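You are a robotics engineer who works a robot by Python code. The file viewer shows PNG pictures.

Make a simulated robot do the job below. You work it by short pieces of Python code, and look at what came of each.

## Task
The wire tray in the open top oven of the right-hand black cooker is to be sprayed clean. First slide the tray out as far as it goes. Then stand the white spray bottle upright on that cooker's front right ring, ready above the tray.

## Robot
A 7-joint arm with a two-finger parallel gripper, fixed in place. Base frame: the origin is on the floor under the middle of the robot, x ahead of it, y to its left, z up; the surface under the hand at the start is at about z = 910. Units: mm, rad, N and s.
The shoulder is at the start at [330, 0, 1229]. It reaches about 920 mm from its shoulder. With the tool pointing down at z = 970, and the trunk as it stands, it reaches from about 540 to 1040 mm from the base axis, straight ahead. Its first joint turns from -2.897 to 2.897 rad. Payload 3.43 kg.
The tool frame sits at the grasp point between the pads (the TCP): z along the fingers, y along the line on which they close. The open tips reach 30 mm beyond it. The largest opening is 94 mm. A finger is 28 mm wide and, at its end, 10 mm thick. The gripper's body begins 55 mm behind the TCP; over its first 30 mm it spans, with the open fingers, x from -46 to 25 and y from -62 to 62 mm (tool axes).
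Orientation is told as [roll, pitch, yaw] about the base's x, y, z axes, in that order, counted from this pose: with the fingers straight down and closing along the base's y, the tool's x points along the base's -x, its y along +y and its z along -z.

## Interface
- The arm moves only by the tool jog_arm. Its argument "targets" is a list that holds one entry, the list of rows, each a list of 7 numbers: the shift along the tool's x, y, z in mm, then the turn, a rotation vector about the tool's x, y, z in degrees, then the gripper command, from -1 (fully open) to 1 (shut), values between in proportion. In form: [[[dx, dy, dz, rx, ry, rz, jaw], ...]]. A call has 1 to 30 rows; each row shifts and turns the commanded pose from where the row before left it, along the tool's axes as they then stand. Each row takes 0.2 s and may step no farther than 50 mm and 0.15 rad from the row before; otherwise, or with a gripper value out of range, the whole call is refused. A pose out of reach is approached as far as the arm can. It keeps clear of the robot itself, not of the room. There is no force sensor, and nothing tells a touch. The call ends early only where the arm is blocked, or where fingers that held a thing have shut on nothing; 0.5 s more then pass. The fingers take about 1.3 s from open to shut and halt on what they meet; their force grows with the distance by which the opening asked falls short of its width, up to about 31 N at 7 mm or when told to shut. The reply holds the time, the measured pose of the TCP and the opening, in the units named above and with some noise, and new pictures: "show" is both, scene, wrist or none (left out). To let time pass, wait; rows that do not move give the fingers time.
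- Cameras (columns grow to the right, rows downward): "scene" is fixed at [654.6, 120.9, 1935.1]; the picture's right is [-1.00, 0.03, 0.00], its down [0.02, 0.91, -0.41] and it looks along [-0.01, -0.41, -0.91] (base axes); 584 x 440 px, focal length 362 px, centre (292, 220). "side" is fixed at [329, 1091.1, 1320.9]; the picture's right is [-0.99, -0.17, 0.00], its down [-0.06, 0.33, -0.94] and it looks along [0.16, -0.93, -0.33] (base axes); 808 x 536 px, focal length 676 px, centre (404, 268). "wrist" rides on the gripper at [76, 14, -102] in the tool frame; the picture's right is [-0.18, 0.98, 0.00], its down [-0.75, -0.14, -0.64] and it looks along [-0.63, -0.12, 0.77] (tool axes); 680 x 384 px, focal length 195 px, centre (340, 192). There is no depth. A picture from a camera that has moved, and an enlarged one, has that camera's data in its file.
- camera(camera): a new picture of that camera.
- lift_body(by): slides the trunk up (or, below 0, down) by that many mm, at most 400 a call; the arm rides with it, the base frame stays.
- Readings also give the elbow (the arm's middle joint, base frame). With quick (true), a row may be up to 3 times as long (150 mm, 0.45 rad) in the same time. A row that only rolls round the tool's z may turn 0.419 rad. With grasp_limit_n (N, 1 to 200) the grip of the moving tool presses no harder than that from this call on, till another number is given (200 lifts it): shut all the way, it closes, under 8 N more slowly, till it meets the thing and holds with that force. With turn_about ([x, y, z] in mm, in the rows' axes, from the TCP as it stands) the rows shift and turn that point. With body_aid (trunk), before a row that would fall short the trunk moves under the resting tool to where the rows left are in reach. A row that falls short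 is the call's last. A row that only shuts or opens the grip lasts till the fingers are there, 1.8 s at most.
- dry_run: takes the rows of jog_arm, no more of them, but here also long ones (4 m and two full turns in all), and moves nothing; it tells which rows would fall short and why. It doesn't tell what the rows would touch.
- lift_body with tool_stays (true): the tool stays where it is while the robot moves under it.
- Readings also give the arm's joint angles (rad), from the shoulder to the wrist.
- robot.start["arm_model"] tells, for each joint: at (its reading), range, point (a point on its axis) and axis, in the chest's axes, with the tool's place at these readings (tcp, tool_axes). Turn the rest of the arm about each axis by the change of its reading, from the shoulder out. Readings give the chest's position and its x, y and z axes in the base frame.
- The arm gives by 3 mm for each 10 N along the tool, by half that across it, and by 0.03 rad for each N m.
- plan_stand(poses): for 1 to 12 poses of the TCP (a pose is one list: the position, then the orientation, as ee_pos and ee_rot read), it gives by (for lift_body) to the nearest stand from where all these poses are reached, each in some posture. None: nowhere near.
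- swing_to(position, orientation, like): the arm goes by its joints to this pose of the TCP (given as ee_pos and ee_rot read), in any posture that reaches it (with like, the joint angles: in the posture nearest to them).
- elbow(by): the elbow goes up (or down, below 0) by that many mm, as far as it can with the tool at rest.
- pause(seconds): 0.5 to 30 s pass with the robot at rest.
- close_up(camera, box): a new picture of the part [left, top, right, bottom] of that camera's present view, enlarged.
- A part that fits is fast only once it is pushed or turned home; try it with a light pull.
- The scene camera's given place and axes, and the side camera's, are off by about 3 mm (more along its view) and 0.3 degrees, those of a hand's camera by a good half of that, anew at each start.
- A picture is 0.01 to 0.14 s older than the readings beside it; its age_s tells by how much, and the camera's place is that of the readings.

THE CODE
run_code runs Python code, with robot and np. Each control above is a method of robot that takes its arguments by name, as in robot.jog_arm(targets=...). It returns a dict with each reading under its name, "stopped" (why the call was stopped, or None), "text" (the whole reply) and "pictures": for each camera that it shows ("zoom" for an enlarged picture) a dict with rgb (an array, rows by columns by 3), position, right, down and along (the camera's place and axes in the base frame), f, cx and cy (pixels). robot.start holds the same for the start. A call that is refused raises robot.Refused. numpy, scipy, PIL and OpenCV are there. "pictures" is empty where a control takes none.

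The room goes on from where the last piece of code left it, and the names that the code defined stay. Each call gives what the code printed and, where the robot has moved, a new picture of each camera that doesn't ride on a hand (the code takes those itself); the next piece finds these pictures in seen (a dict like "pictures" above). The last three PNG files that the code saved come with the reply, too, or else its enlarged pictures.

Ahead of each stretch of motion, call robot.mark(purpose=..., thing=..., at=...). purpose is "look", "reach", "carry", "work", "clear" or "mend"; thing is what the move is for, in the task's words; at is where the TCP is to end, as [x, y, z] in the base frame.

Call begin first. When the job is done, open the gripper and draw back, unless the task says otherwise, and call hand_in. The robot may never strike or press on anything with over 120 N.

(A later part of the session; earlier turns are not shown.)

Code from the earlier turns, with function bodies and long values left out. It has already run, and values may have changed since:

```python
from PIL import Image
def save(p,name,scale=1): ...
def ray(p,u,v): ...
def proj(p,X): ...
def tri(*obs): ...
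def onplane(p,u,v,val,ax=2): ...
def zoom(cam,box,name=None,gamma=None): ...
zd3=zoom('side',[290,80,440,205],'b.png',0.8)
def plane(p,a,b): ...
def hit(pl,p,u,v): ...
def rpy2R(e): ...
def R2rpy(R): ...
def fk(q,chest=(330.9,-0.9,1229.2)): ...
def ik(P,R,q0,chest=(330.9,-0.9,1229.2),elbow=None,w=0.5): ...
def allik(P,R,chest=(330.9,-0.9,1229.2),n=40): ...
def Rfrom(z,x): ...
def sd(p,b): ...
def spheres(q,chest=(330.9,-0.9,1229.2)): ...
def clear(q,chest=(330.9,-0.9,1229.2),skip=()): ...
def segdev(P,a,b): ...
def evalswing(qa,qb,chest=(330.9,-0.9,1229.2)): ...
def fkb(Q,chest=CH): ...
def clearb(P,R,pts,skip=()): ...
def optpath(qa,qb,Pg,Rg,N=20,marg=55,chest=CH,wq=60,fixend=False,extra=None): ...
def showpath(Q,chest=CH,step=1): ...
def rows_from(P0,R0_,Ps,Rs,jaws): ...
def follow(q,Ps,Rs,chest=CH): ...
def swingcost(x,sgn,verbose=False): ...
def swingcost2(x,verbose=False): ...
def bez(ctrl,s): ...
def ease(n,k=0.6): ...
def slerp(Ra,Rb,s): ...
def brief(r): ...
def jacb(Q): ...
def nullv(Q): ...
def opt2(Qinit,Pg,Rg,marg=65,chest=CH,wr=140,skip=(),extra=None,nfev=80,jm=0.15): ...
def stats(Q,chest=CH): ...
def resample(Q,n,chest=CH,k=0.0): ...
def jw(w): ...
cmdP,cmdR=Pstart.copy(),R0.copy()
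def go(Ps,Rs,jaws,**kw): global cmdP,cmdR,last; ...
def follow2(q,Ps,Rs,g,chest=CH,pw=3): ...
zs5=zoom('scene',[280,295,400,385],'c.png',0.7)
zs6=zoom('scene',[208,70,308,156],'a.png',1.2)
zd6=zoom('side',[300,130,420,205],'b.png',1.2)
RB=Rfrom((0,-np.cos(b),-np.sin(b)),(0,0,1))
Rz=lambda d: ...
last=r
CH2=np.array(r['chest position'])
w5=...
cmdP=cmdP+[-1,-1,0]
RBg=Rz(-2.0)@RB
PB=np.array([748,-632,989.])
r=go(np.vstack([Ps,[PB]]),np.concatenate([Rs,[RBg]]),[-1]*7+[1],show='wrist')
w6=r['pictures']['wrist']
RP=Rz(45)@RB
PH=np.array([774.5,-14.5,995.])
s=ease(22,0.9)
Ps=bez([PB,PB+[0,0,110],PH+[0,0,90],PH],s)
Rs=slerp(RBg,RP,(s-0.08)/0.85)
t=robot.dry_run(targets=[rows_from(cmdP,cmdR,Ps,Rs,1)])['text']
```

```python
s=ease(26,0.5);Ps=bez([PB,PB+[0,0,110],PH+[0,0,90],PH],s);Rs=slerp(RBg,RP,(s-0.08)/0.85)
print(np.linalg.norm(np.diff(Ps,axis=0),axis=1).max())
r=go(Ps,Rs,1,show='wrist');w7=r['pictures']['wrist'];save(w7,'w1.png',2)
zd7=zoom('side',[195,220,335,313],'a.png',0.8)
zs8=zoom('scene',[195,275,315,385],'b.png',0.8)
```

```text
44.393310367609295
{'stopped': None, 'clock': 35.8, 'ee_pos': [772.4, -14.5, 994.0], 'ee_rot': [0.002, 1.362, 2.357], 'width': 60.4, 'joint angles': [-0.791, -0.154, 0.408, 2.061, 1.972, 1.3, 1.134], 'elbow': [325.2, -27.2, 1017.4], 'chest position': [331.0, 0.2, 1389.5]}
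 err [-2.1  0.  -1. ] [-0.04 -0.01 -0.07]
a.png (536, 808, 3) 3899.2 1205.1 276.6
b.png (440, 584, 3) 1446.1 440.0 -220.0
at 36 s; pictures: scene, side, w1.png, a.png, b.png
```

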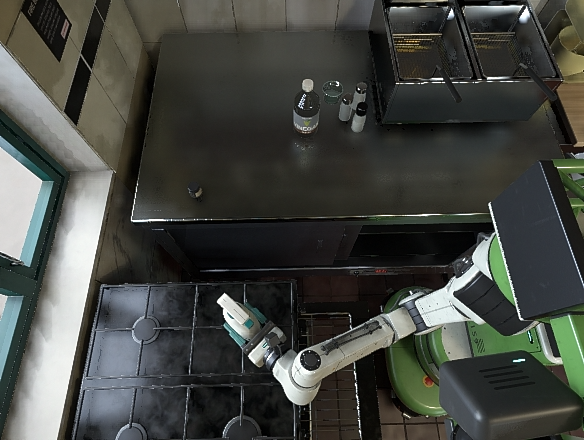

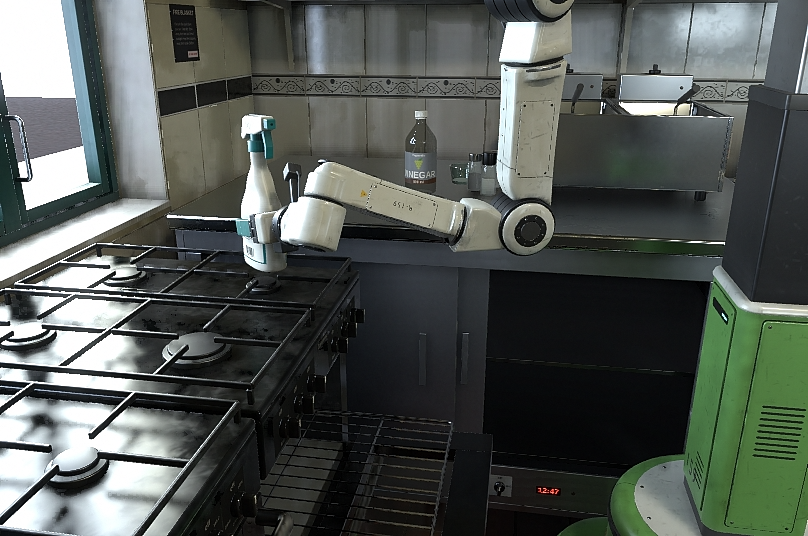

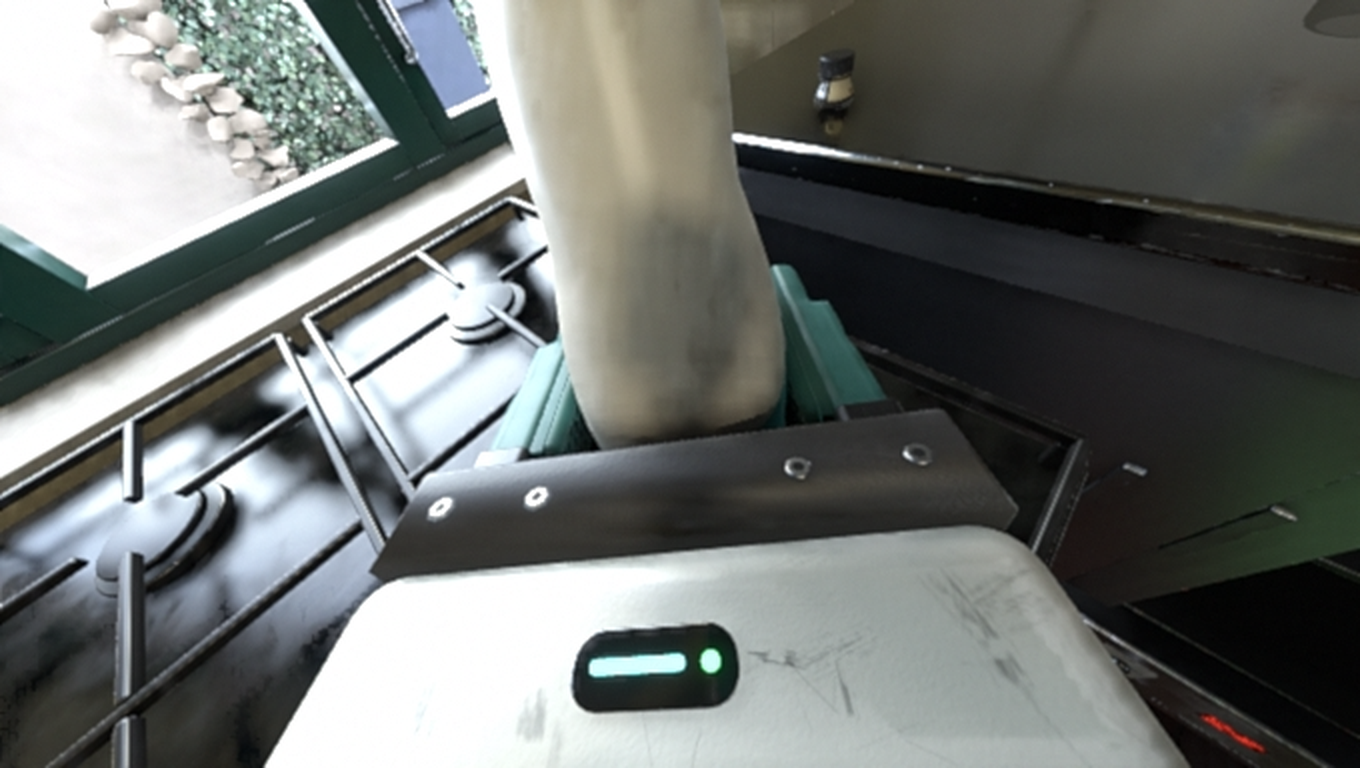

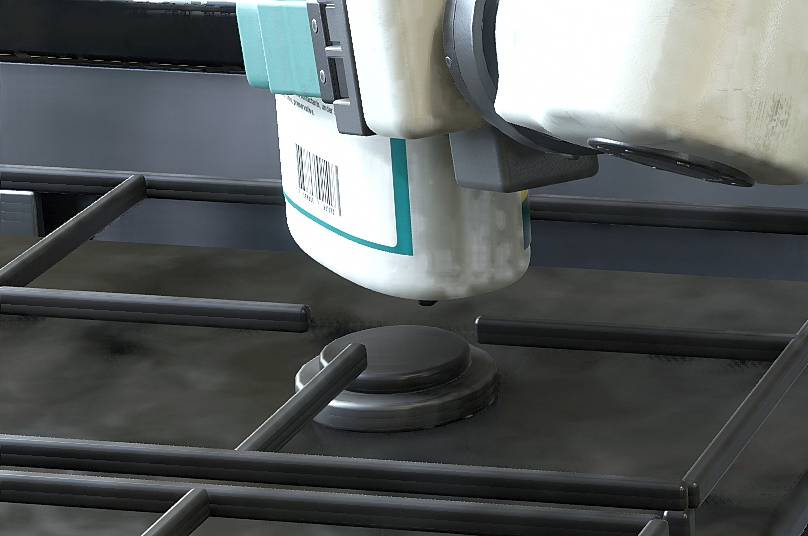

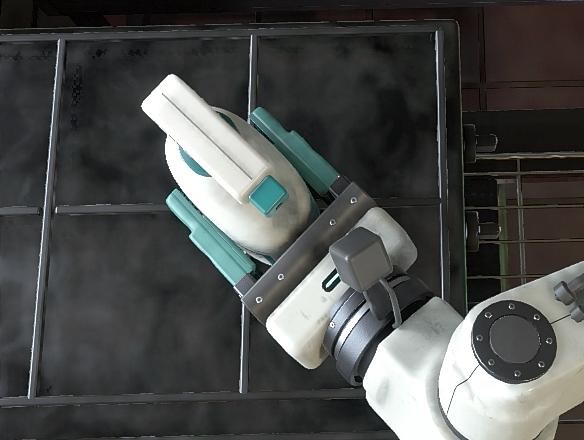

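```python
import cv2
C=np.array([782.6,-23.4,894.2])
print('ring in side',proj(zd7,C),proj(zd7,C+[0,0,35]))
print('finger tip outer',tri((zs8,166,200),(zd7,238,2)))
print('pads',[onplane(zs8,*q,1003) for q in [(176,188),(249,120),(254,270),(322,196)]])
print('body ends',[onplane(zs8,*q,1010) for q in [(176,122),(298,237)]])
zd8=zoom('side',[160,105,400,290],'c.png',0.9)
print('label corner L',onplane(zd7,413,256,929),'R',onplane(zd7,525,250,924))
def outline(c,yaw,A=52,B=30.3,n=2.6):
    t=np.linspace(0,2*np.pi,120);e=2/n
    p=np.stack([A*np.sign(np.cos(t))*np.abs(np.cos(t))**e,B*np.sign(np.sin(t))*np.abs(np.sin(t))**e,0*t],1)
    return p@Rz(yaw).T+c
def overlay(p,curves,name,sc=2):
    im=cv2.resize((255*(np.asarray(p['rgb'])/255.)**0.8).astype(np.uint8),None,fx=sc,fy=sc,interpolation=cv2.INTER_CUBIC)
    for X,col in curves: cv2.polylines(im,[(proj(p,X)*sc).round().astype(np.int32)],True,col,1)
    Image.fromarray(im).save(name)
cb=np.array([776.5,-25,0])
overlay(zd7,[(outline(cb+[0,0,921],-45),(255,0,0)),(outline(C,-45),(0,255,0))],'a.png')
overlay(zs8,[(outline(cb+[0,0,1005],-45),(255,0,0)),(outline(C+[0,0,111],-45),(0,255,0))],'b.png')
```

```text
ring in side [388.88 312.25] [381.19 208.63]
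finger tip outer (array([822.1, -14. , 997.8]), [1.3, 1.3])
pads [array([ 816.5,  -20. , 1003. ]), array([ 771.9,  -61.1, 1003. ]), array([ 766.3,   30.3, 1003. ]), array([ 724.9,  -12.7, 1003. ])]
body ends [array([ 817.2,  -59.7, 1010. ]), array([ 739. ,   12.4, 1010. ])]
c.png (536, 808, 3) 1960.2 763.3 472.3
label corner L [756.5  18.3 929. ] R [729.5  -6.7 924. ]
at 36 s; pictures: c.png, a.png, b.png
```

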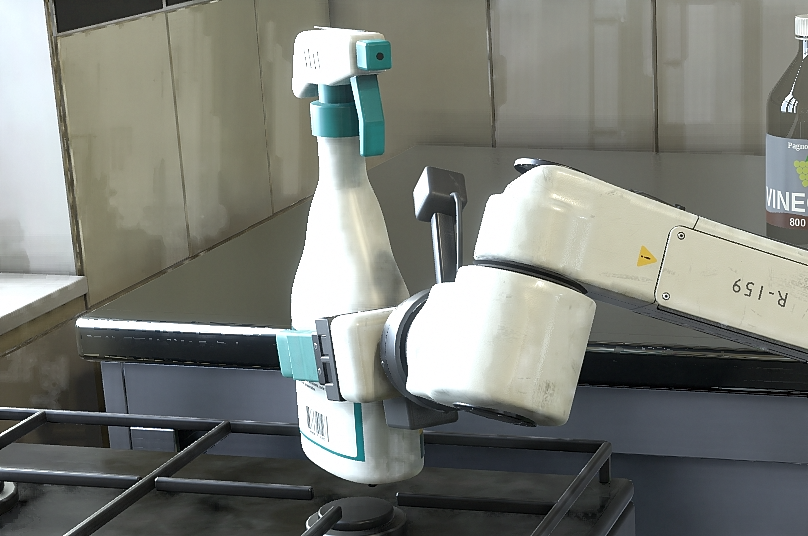

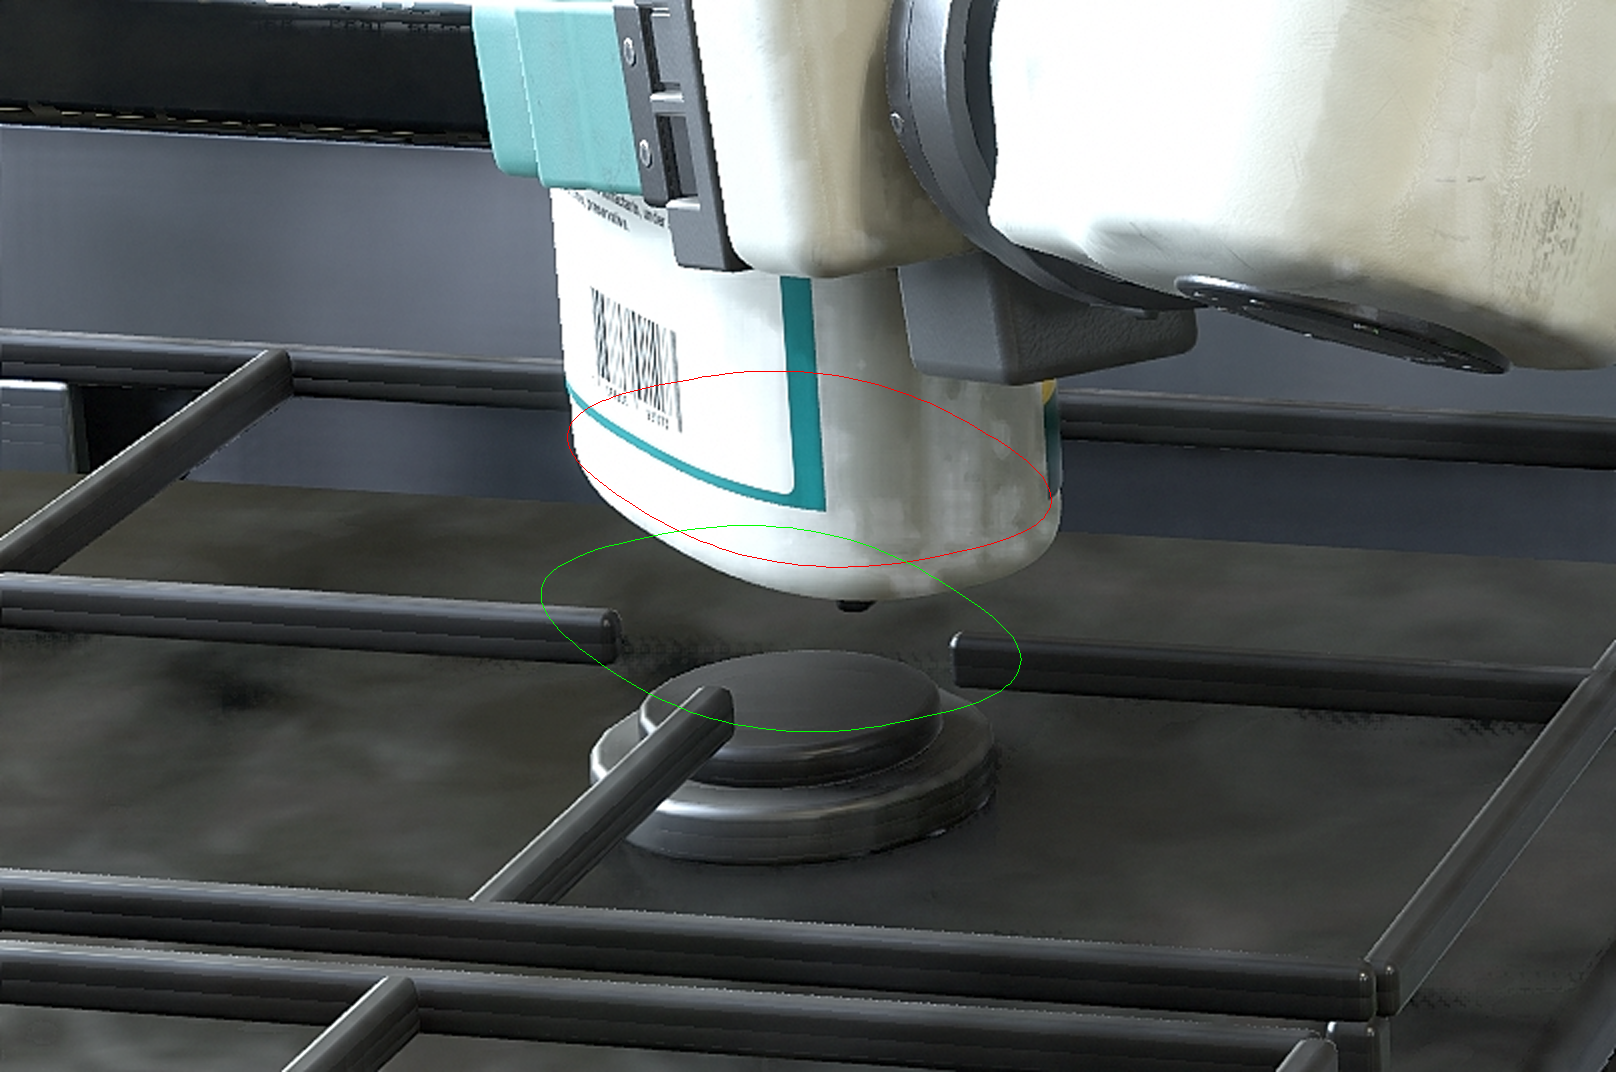

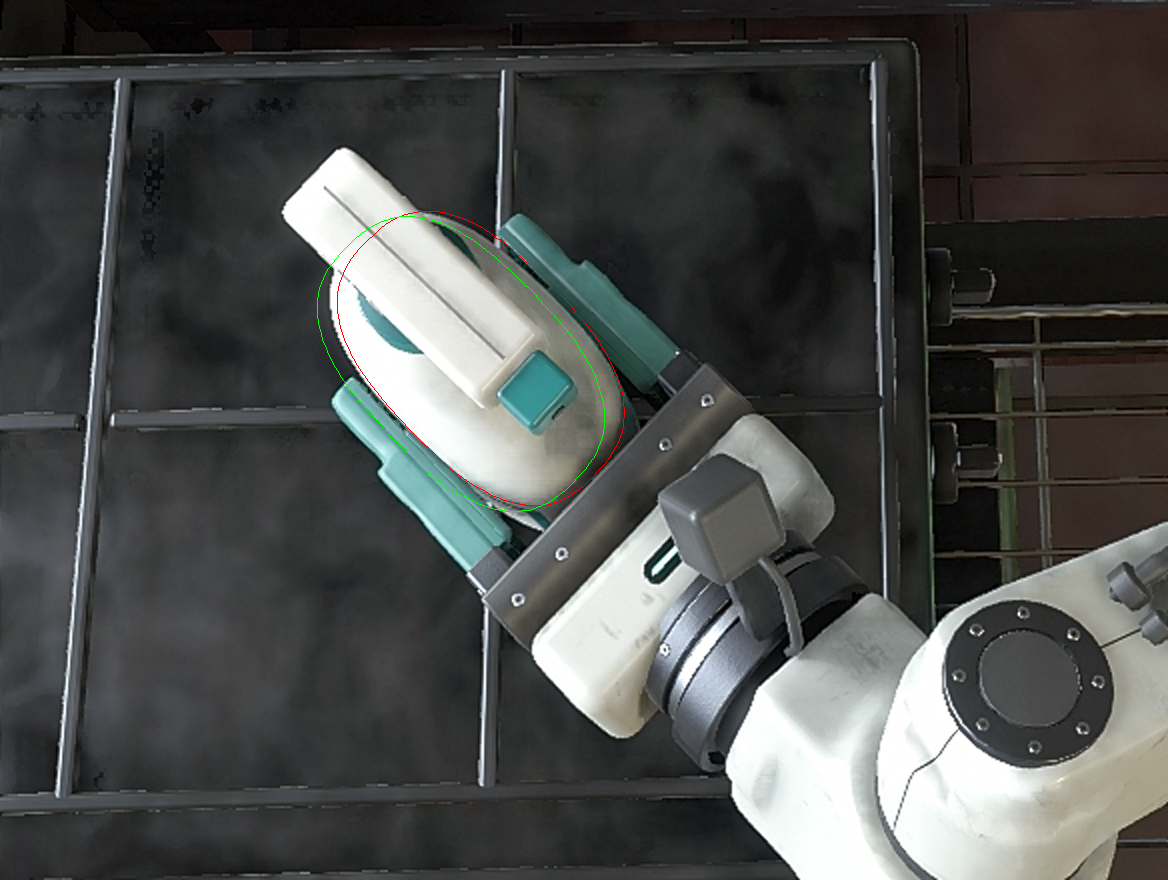

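```python
PD=cmdP+[6,1.3,-20.5]
robot.mark(purpose='carry',thing='white spray bottle',at=[float(v) for v in PD])
Ps=cmdP+np.array([[3.5,0.8,-4],[6,1.3,-9],[6,1.3,-14],[6,1.3,-18],[6,1.3,-20.5]])
r=go(Ps,[RP]*5,1)
zd9=zoom('side',[195,220,335,313],'c.png',0.7)
zs9=zoom('scene',[195,275,315,385])
overlay(zd9,[(outline(C,-45),(0,255,0))],'a.png')
overlay(zs9,[(outline(C+[0,0,91],-45),(0,255,0))],'b.png')
```

```text
{'stopped': None, 'clock': 37.1, 'ee_pos': [781.7, -13.6, 977.0], 'ee_rot': [0.002, 1.364, 2.357], 'width': 60.4, 'joint angles': [-0.784, -0.136, 0.407, 1.993, 1.951, 1.272, 1.183], 'elbow': [327.1, -23.4, 1018.3], 'chest position': [330.9, 0.1, 1389.6]}
 err [ 1.2 -0.4  2.5] [-0.12 -0.09 -0.07]
c.png (536, 808, 3) 3899.2 1205.1 276.6
None (440, 584, 3) 1446.1 440.0 -220.0
at 37 s; pictures: scene, side, c.png, a.png, b.png
```

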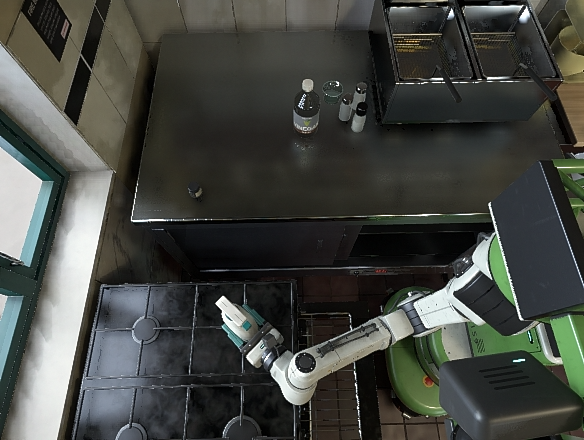

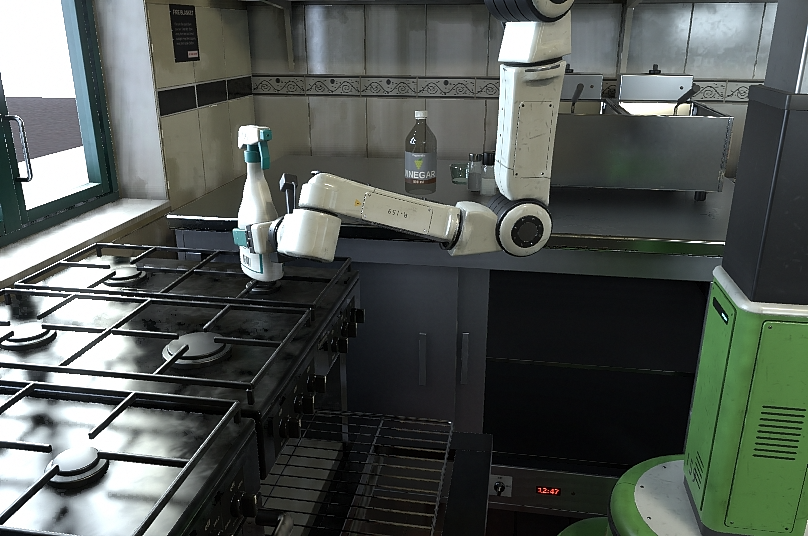

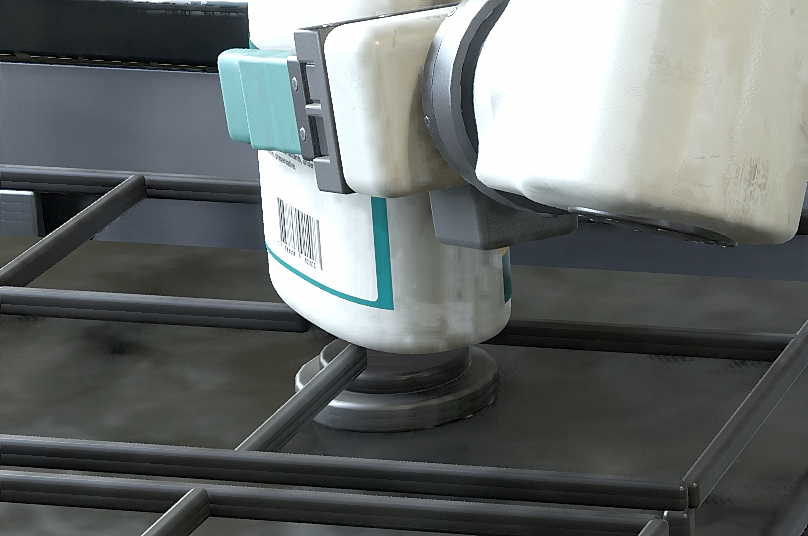

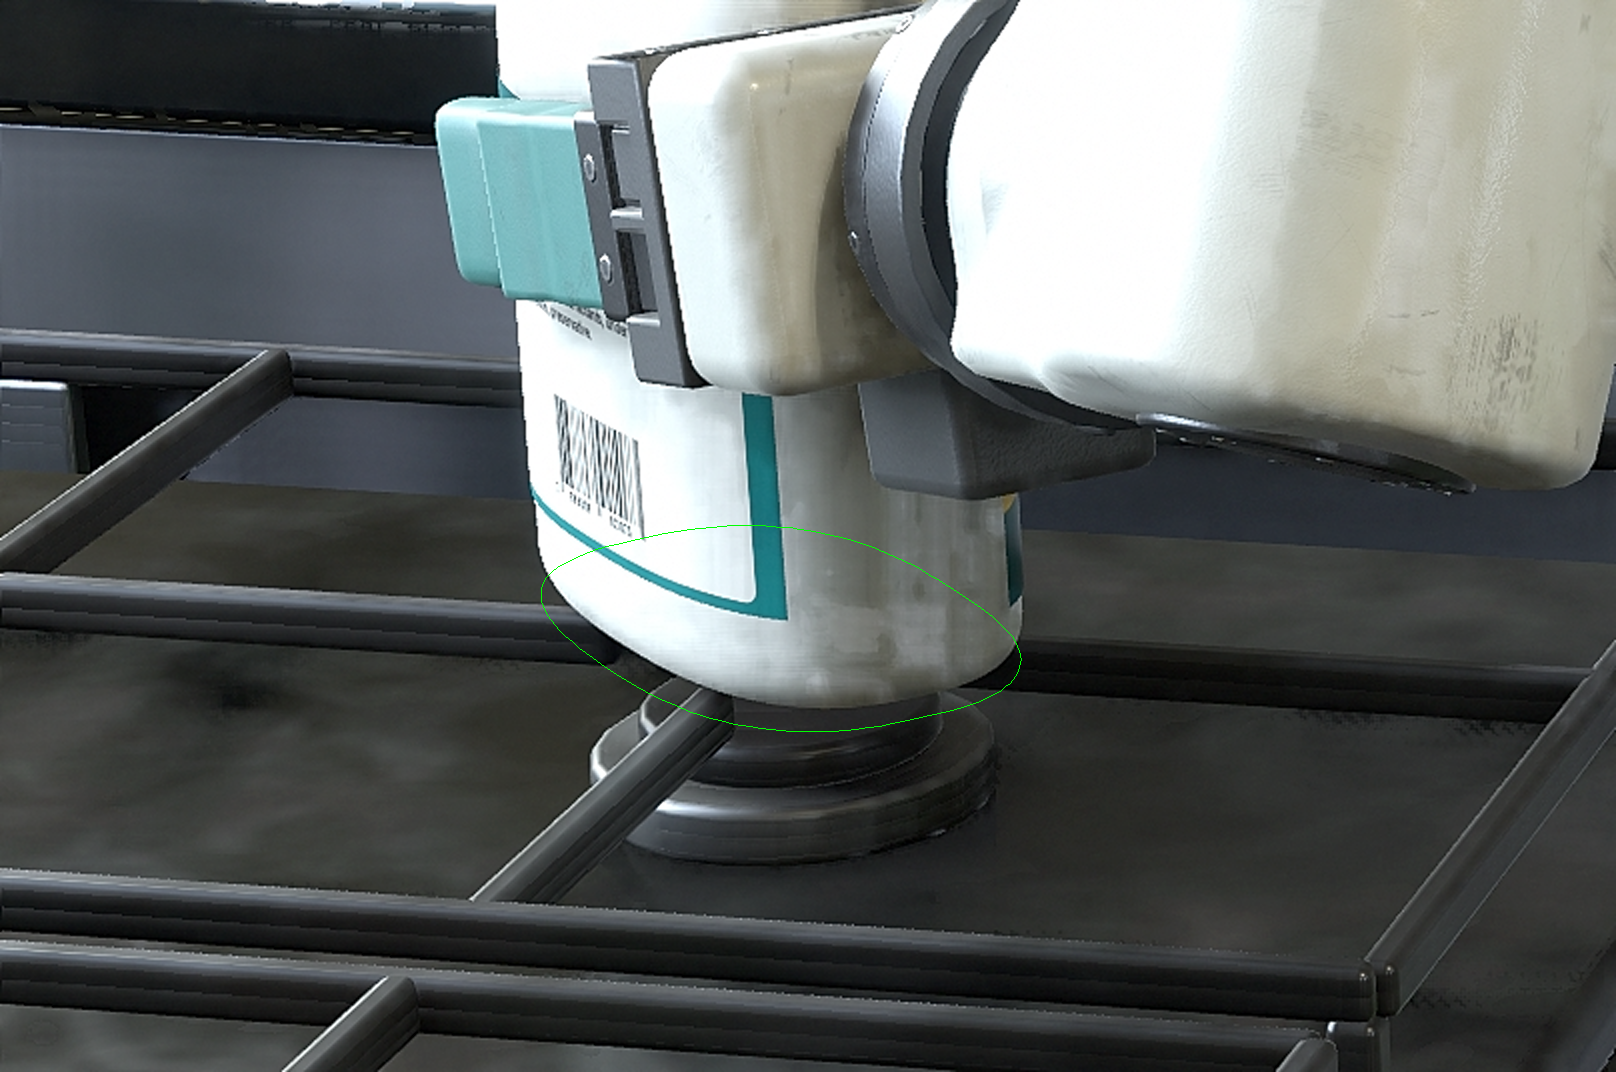

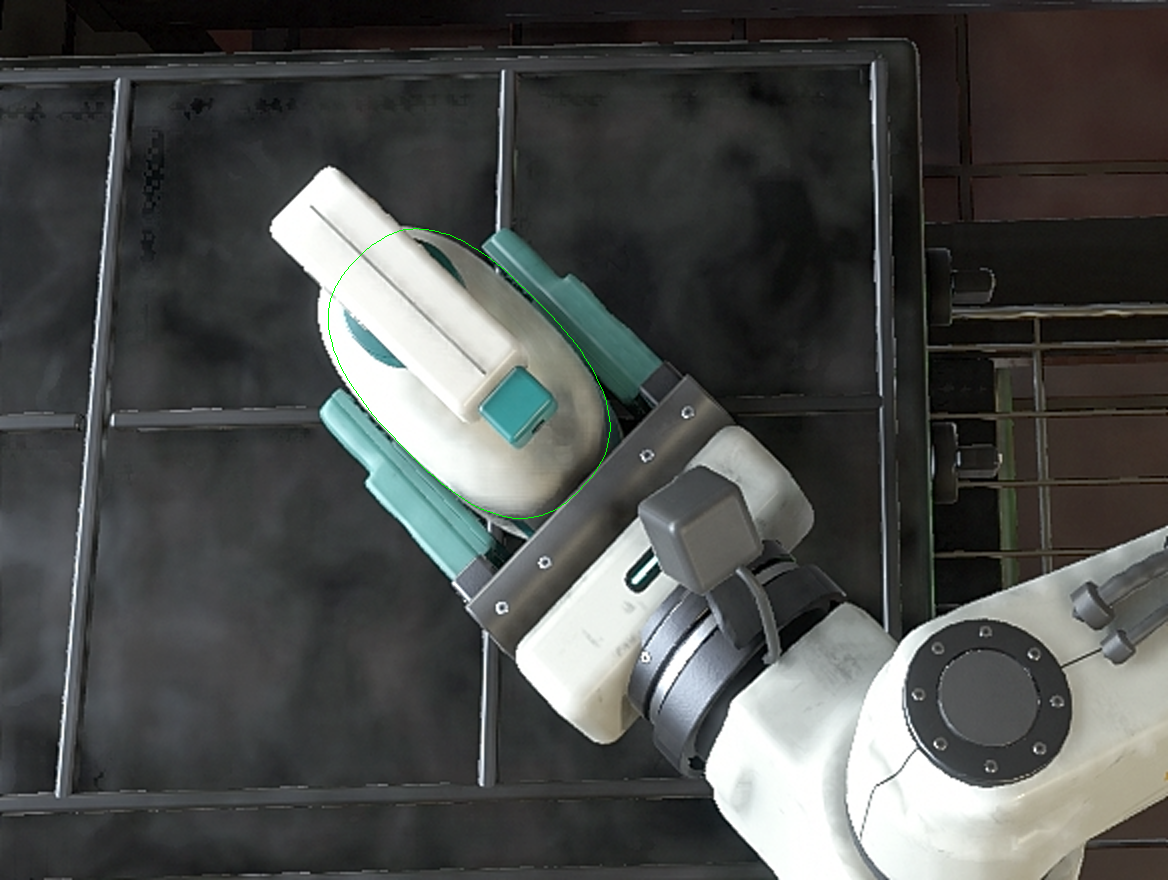

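```python
for nm,u0,u1,z in [('screw',(314,26),(295,83),1012),('label',(413,255.5),(394,309.5),929)]:
    X=onplane(zd7,*u0,z);print(nm,X,'expected',proj(zd9,X+[6,1.3,-20.5]),'seen',u1)
print(np.mean([robot.camera(camera='wrist')['pictures']['wrist']['position'] for i in range(6)],0)-w7['position'])
z1=zoom('side',[225,255,305,305],'a.png',0.55)
```

```text
screw [ 766.9   55.6 1012. ] expected [298.17  93.99] seen (295, 83)
label [756.7  17.8 929. ] expected [397.37 318.74] seen (394, 309.5)
[  6.8   2.1 -18.3]
a.png (536, 808, 3) 6833.1 1807.9 146.8
at 37 s; pictures: a.png
```

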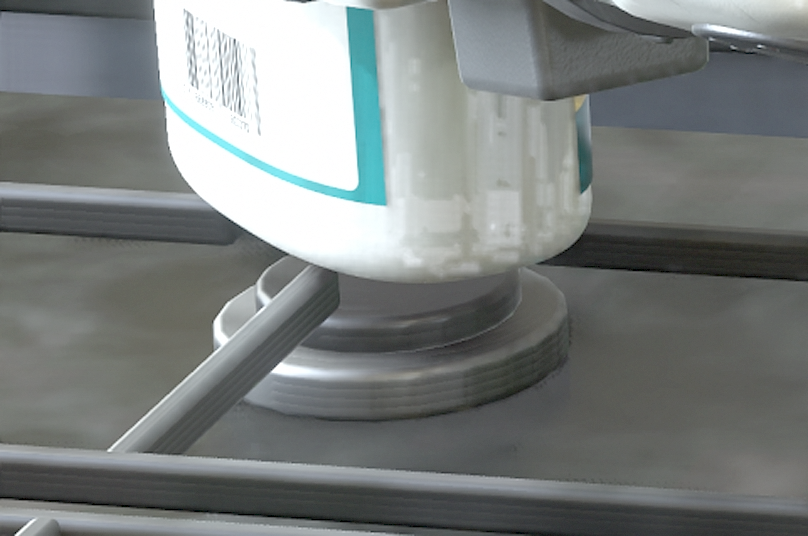

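```python
za=zoom('side',[160,115,400,300])
robot.mark(purpose='clear',thing='white spray bottle',at=[670,97,1030])
r=go([cmdP]*3,[RP]*3,[jw(60),jw(65),jw(70)])
zb=zoom('side',[160,115,400,300],'b.png',0.9)
z2=zoom('side',[225,255,305,305],'a.png',0.55)
def shift(p,q,box):
    A=cv2.cvtColor(np.asarray(p['rgb']).astype(np.uint8),cv2.COLOR_RGB2GRAY);B=cv2.cvtColor(np.asarray(q['rgb']).astype(np.uint8),cv2.COLOR_RGB2GRAY)
    l,t,r_,b_=box;m=cv2.matchTemplate(B,A[t:b_,l:r_],cv2.TM_CCOEFF_NORMED);_,v,_,loc=cv2.minMaxLoc(m);return loc[0]-l,loc[1]-t,round(v,2)
print('head',shift(za,zb,(295,35,380,130)),'base',shift(z1,z2,(200,100,420,230)))
```

```text
None (536, 808, 3) 1960.2 763.3 443.3
{'stopped': None, 'clock': 38.6, 'ee_pos': [782.1, -13.4, 976.5], 'ee_rot': [0.011, 1.363, 2.366], 'width': 70.4, 'joint angles': [-0.784, -0.134, 0.407, 1.991, 1.951, 1.272, 1.183], 'elbow': [327.1, -23.4, 1018.3], 'chest position': [330.7, 0.1, 1389.6]}
 err [ 1.6 -0.2  2. ] [-0.16  0.02 -0.05]
b.png (536, 808, 3) 1960.2 763.3 443.3
a.png (536, 808, 3) 6833.1 1807.9 146.8
head (0, 1, 0.98) base (2, 4, 0.99)
at 39 s; pictures: scene, side, b.png, a.png
```

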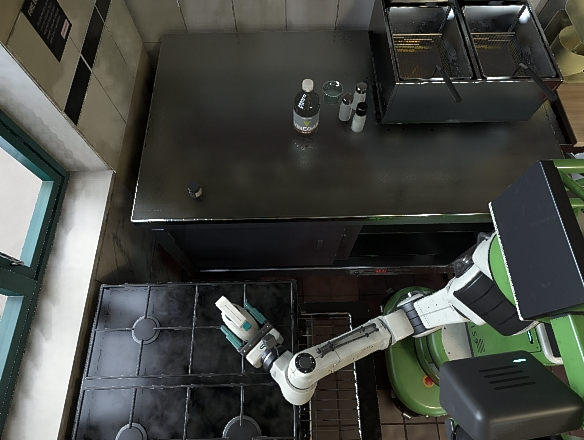

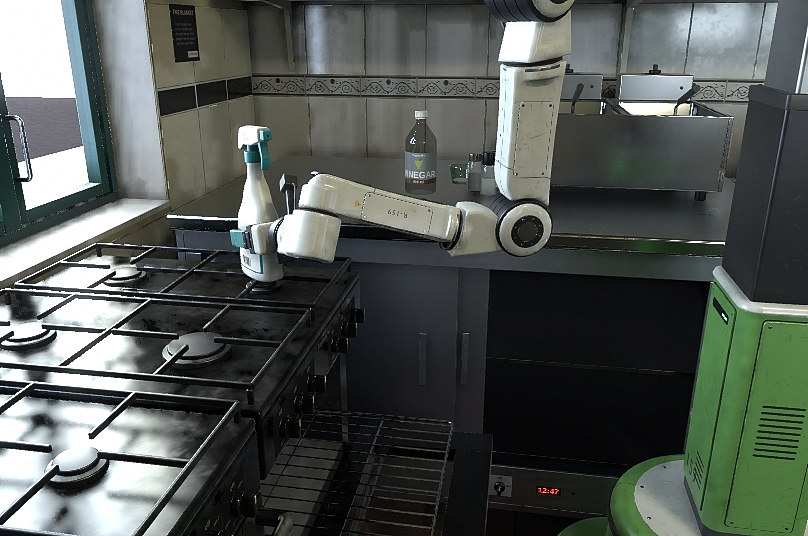

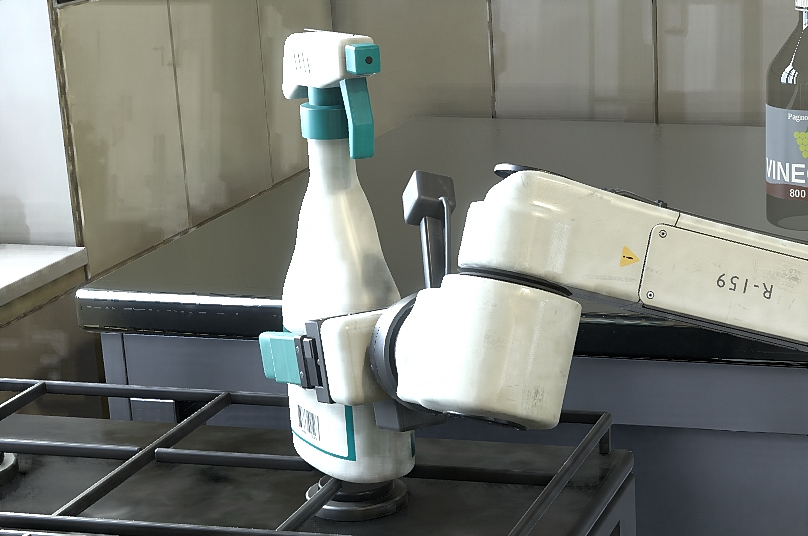

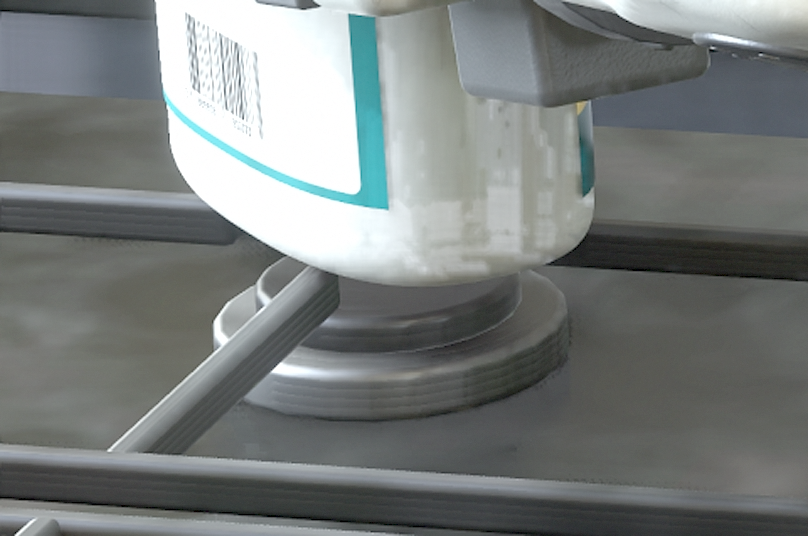

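```python
ds=np.array([0,2,7,17,33,55,82,110,135,152,160.])
Ps=cmdP-np.outer(ds,RP[:,2])+np.outer(np.clip(ds-80,0,None)*0.25,[0,0,1])
Qf,es=follow(np.array(last['joint angles']),Ps,[RP]*len(Ps),CH2);print(clearb(*fkb(Qf,CH2)).min(),es.max(),Qf[-1])
t=robot.dry_run(targets=[rows_from(cmdP,cmdR,Ps,[RP]*len(Ps),-1)])['text'];print(t)
if 'every row' in t:
    robot.mark(purpose='clear',thing='white spray bottle',at=[float(v) for v in Ps[-1]])
    r=go(Ps,[RP]*len(Ps),-1,show='wrist');w8=r['pictures']['wrist'];save(w8,'w1.png',2)
    zc=zoom('side',[160,115,400,300],'b.png',0.9);print('head',shift(zb,zc,(295,35,380,130)))
    zs10=zoom('scene',[280,295,400,385]);print('tray',shift(zs5,zs10,(290,75,365,150)))
    zoom('wrist',[250,105,450,218],'a.png',0.7)
```

```text
44.351614650076044 0.002241454783904295 [-0.97 -0.18  0.11  2.2   1.74  1.74  1.14]
every row is in reach
{'stopped': None, 'clock': 41.8, 'ee_pos': [669.4, 96.1, 1028.8], 'ee_rot': [0.011, 1.362, 2.366], 'width': 94.2, 'joint angles': [-0.991, -0.183, 0.127, 2.21, 1.745, 1.744, 1.134], 'elbow': [320.3, -28.1, 1018.0], 'chest position': [330.6, 0.2, 1389.8]}
 err [-0.44 -1.36  1.03] [-0.12  0.07 -0.05]
b.png (536, 808, 3) 1960.2 763.3 443.3
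head (0, 0, 1.0)
None (440, 584, 3) 1759.4 58.4 -364.0
tray (0, 0, 0.98)
a.png (384, 680, 3) 662.4 306.0 295.6
at 42 s; pictures: scene, side, w1.png, b.png, a.png
```

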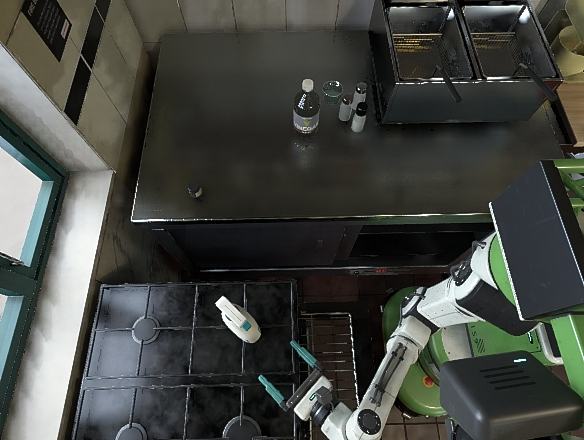

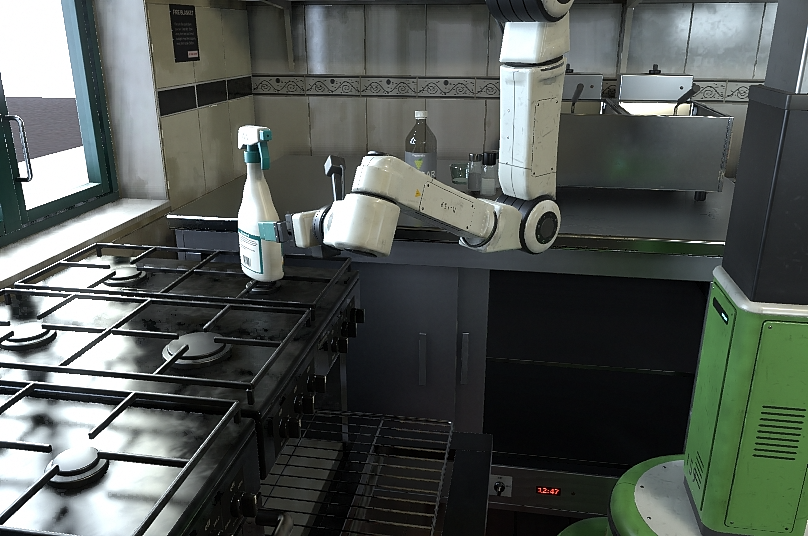

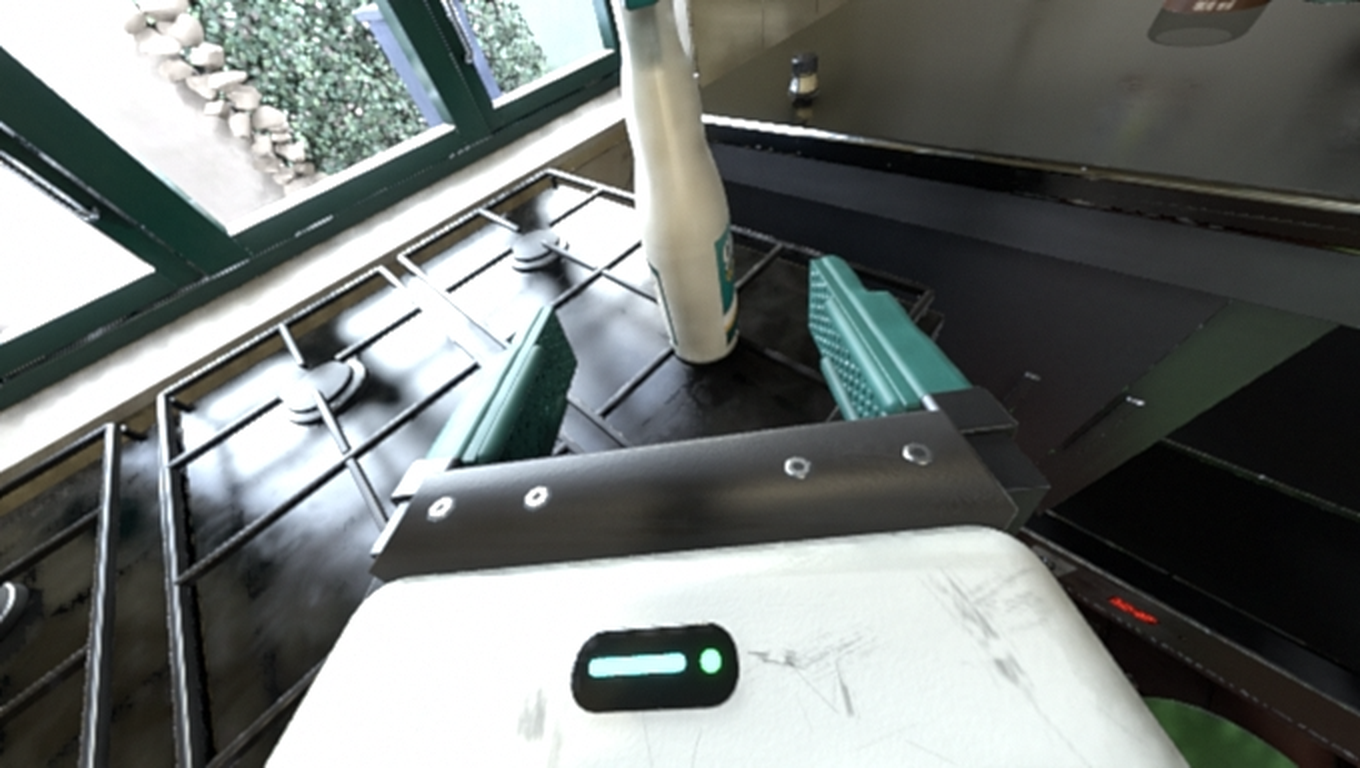

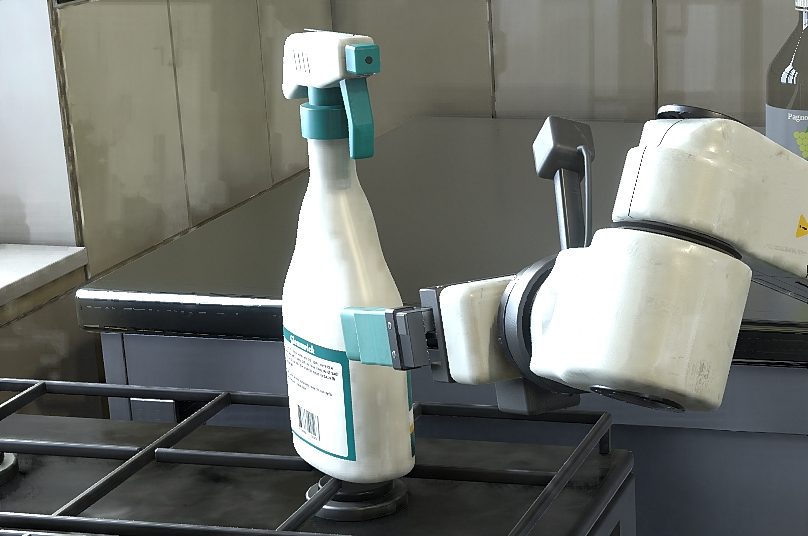

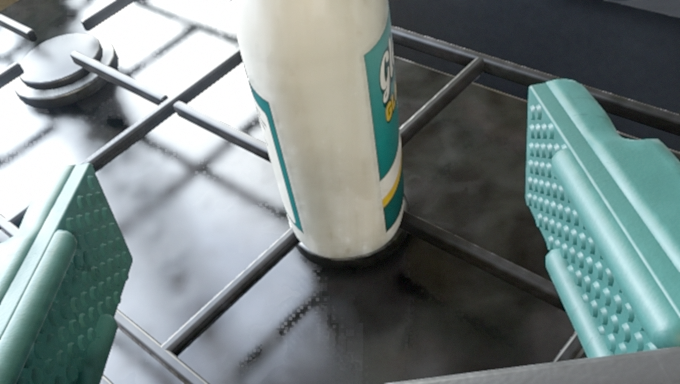

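```python
robot.pause(seconds=3)
ze=zoom('side',[160,115,400,300]);z3=zoom('side',[225,255,305,305])
print('head',shift(zb,ze,(295,35,380,130)),'base',shift(z2,z3,(200,100,420,230)))
zs11=zoom('scene',[280,295,400,385]);print('tray',shift(zs5,zs11,(290,75,365,150)))
zoom('side',[200,280,520,536],'a.png',0.65)
```

```text
None (536, 808, 3) 1960.2 763.3 443.3
None (536, 808, 3) 6833.1 1807.9 146.8
head (0, 0, 1.0) base (0, 0, 0.98)
None (440, 584, 3) 1759.4 58.4 -364.0
tray (0, 0, 0.98)
a.png (536, 808, 3) 1416.5 496.1 -25.1
at 45 s; pictures: scene, side, a.png
```

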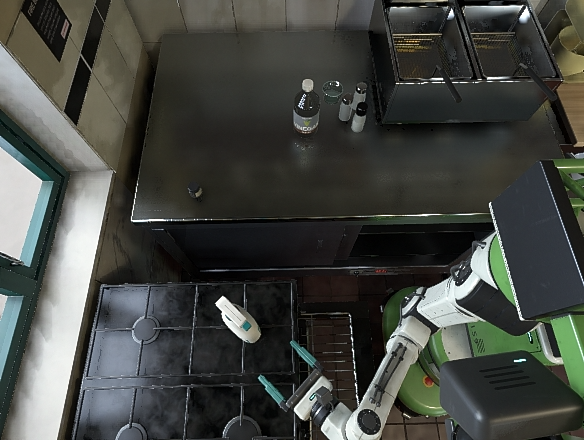

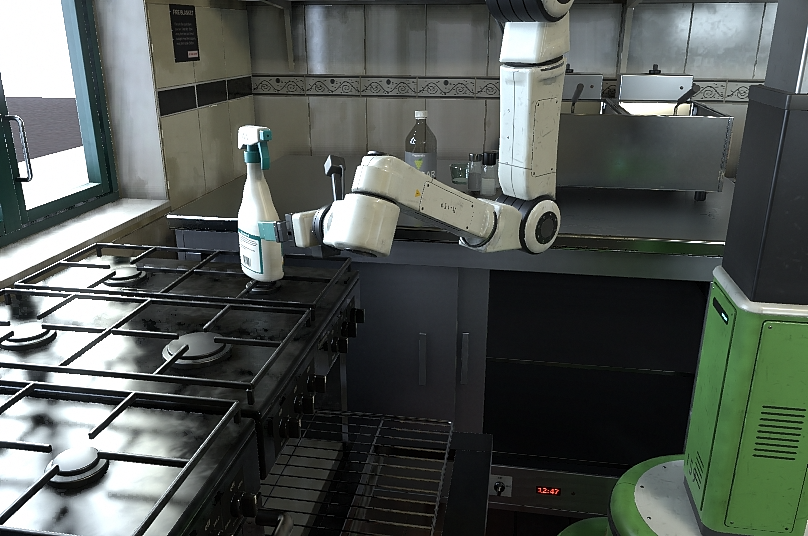

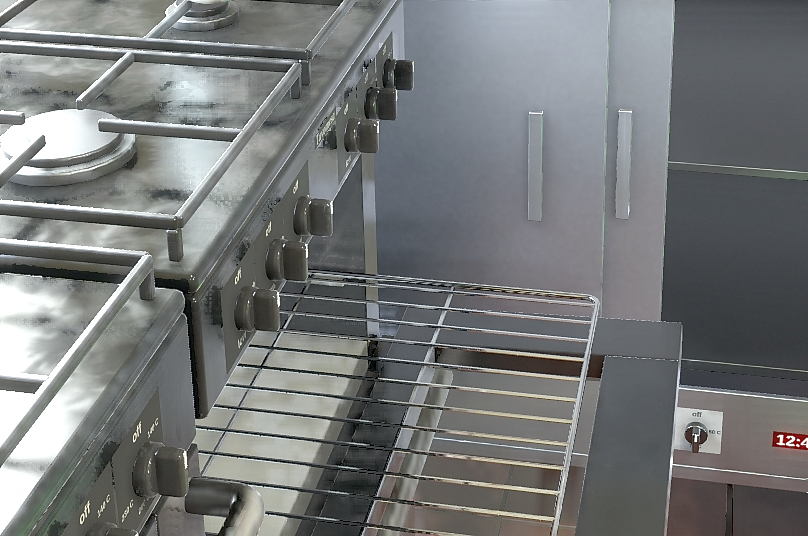

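Request:
hand_in()

```text
Handed in.
```

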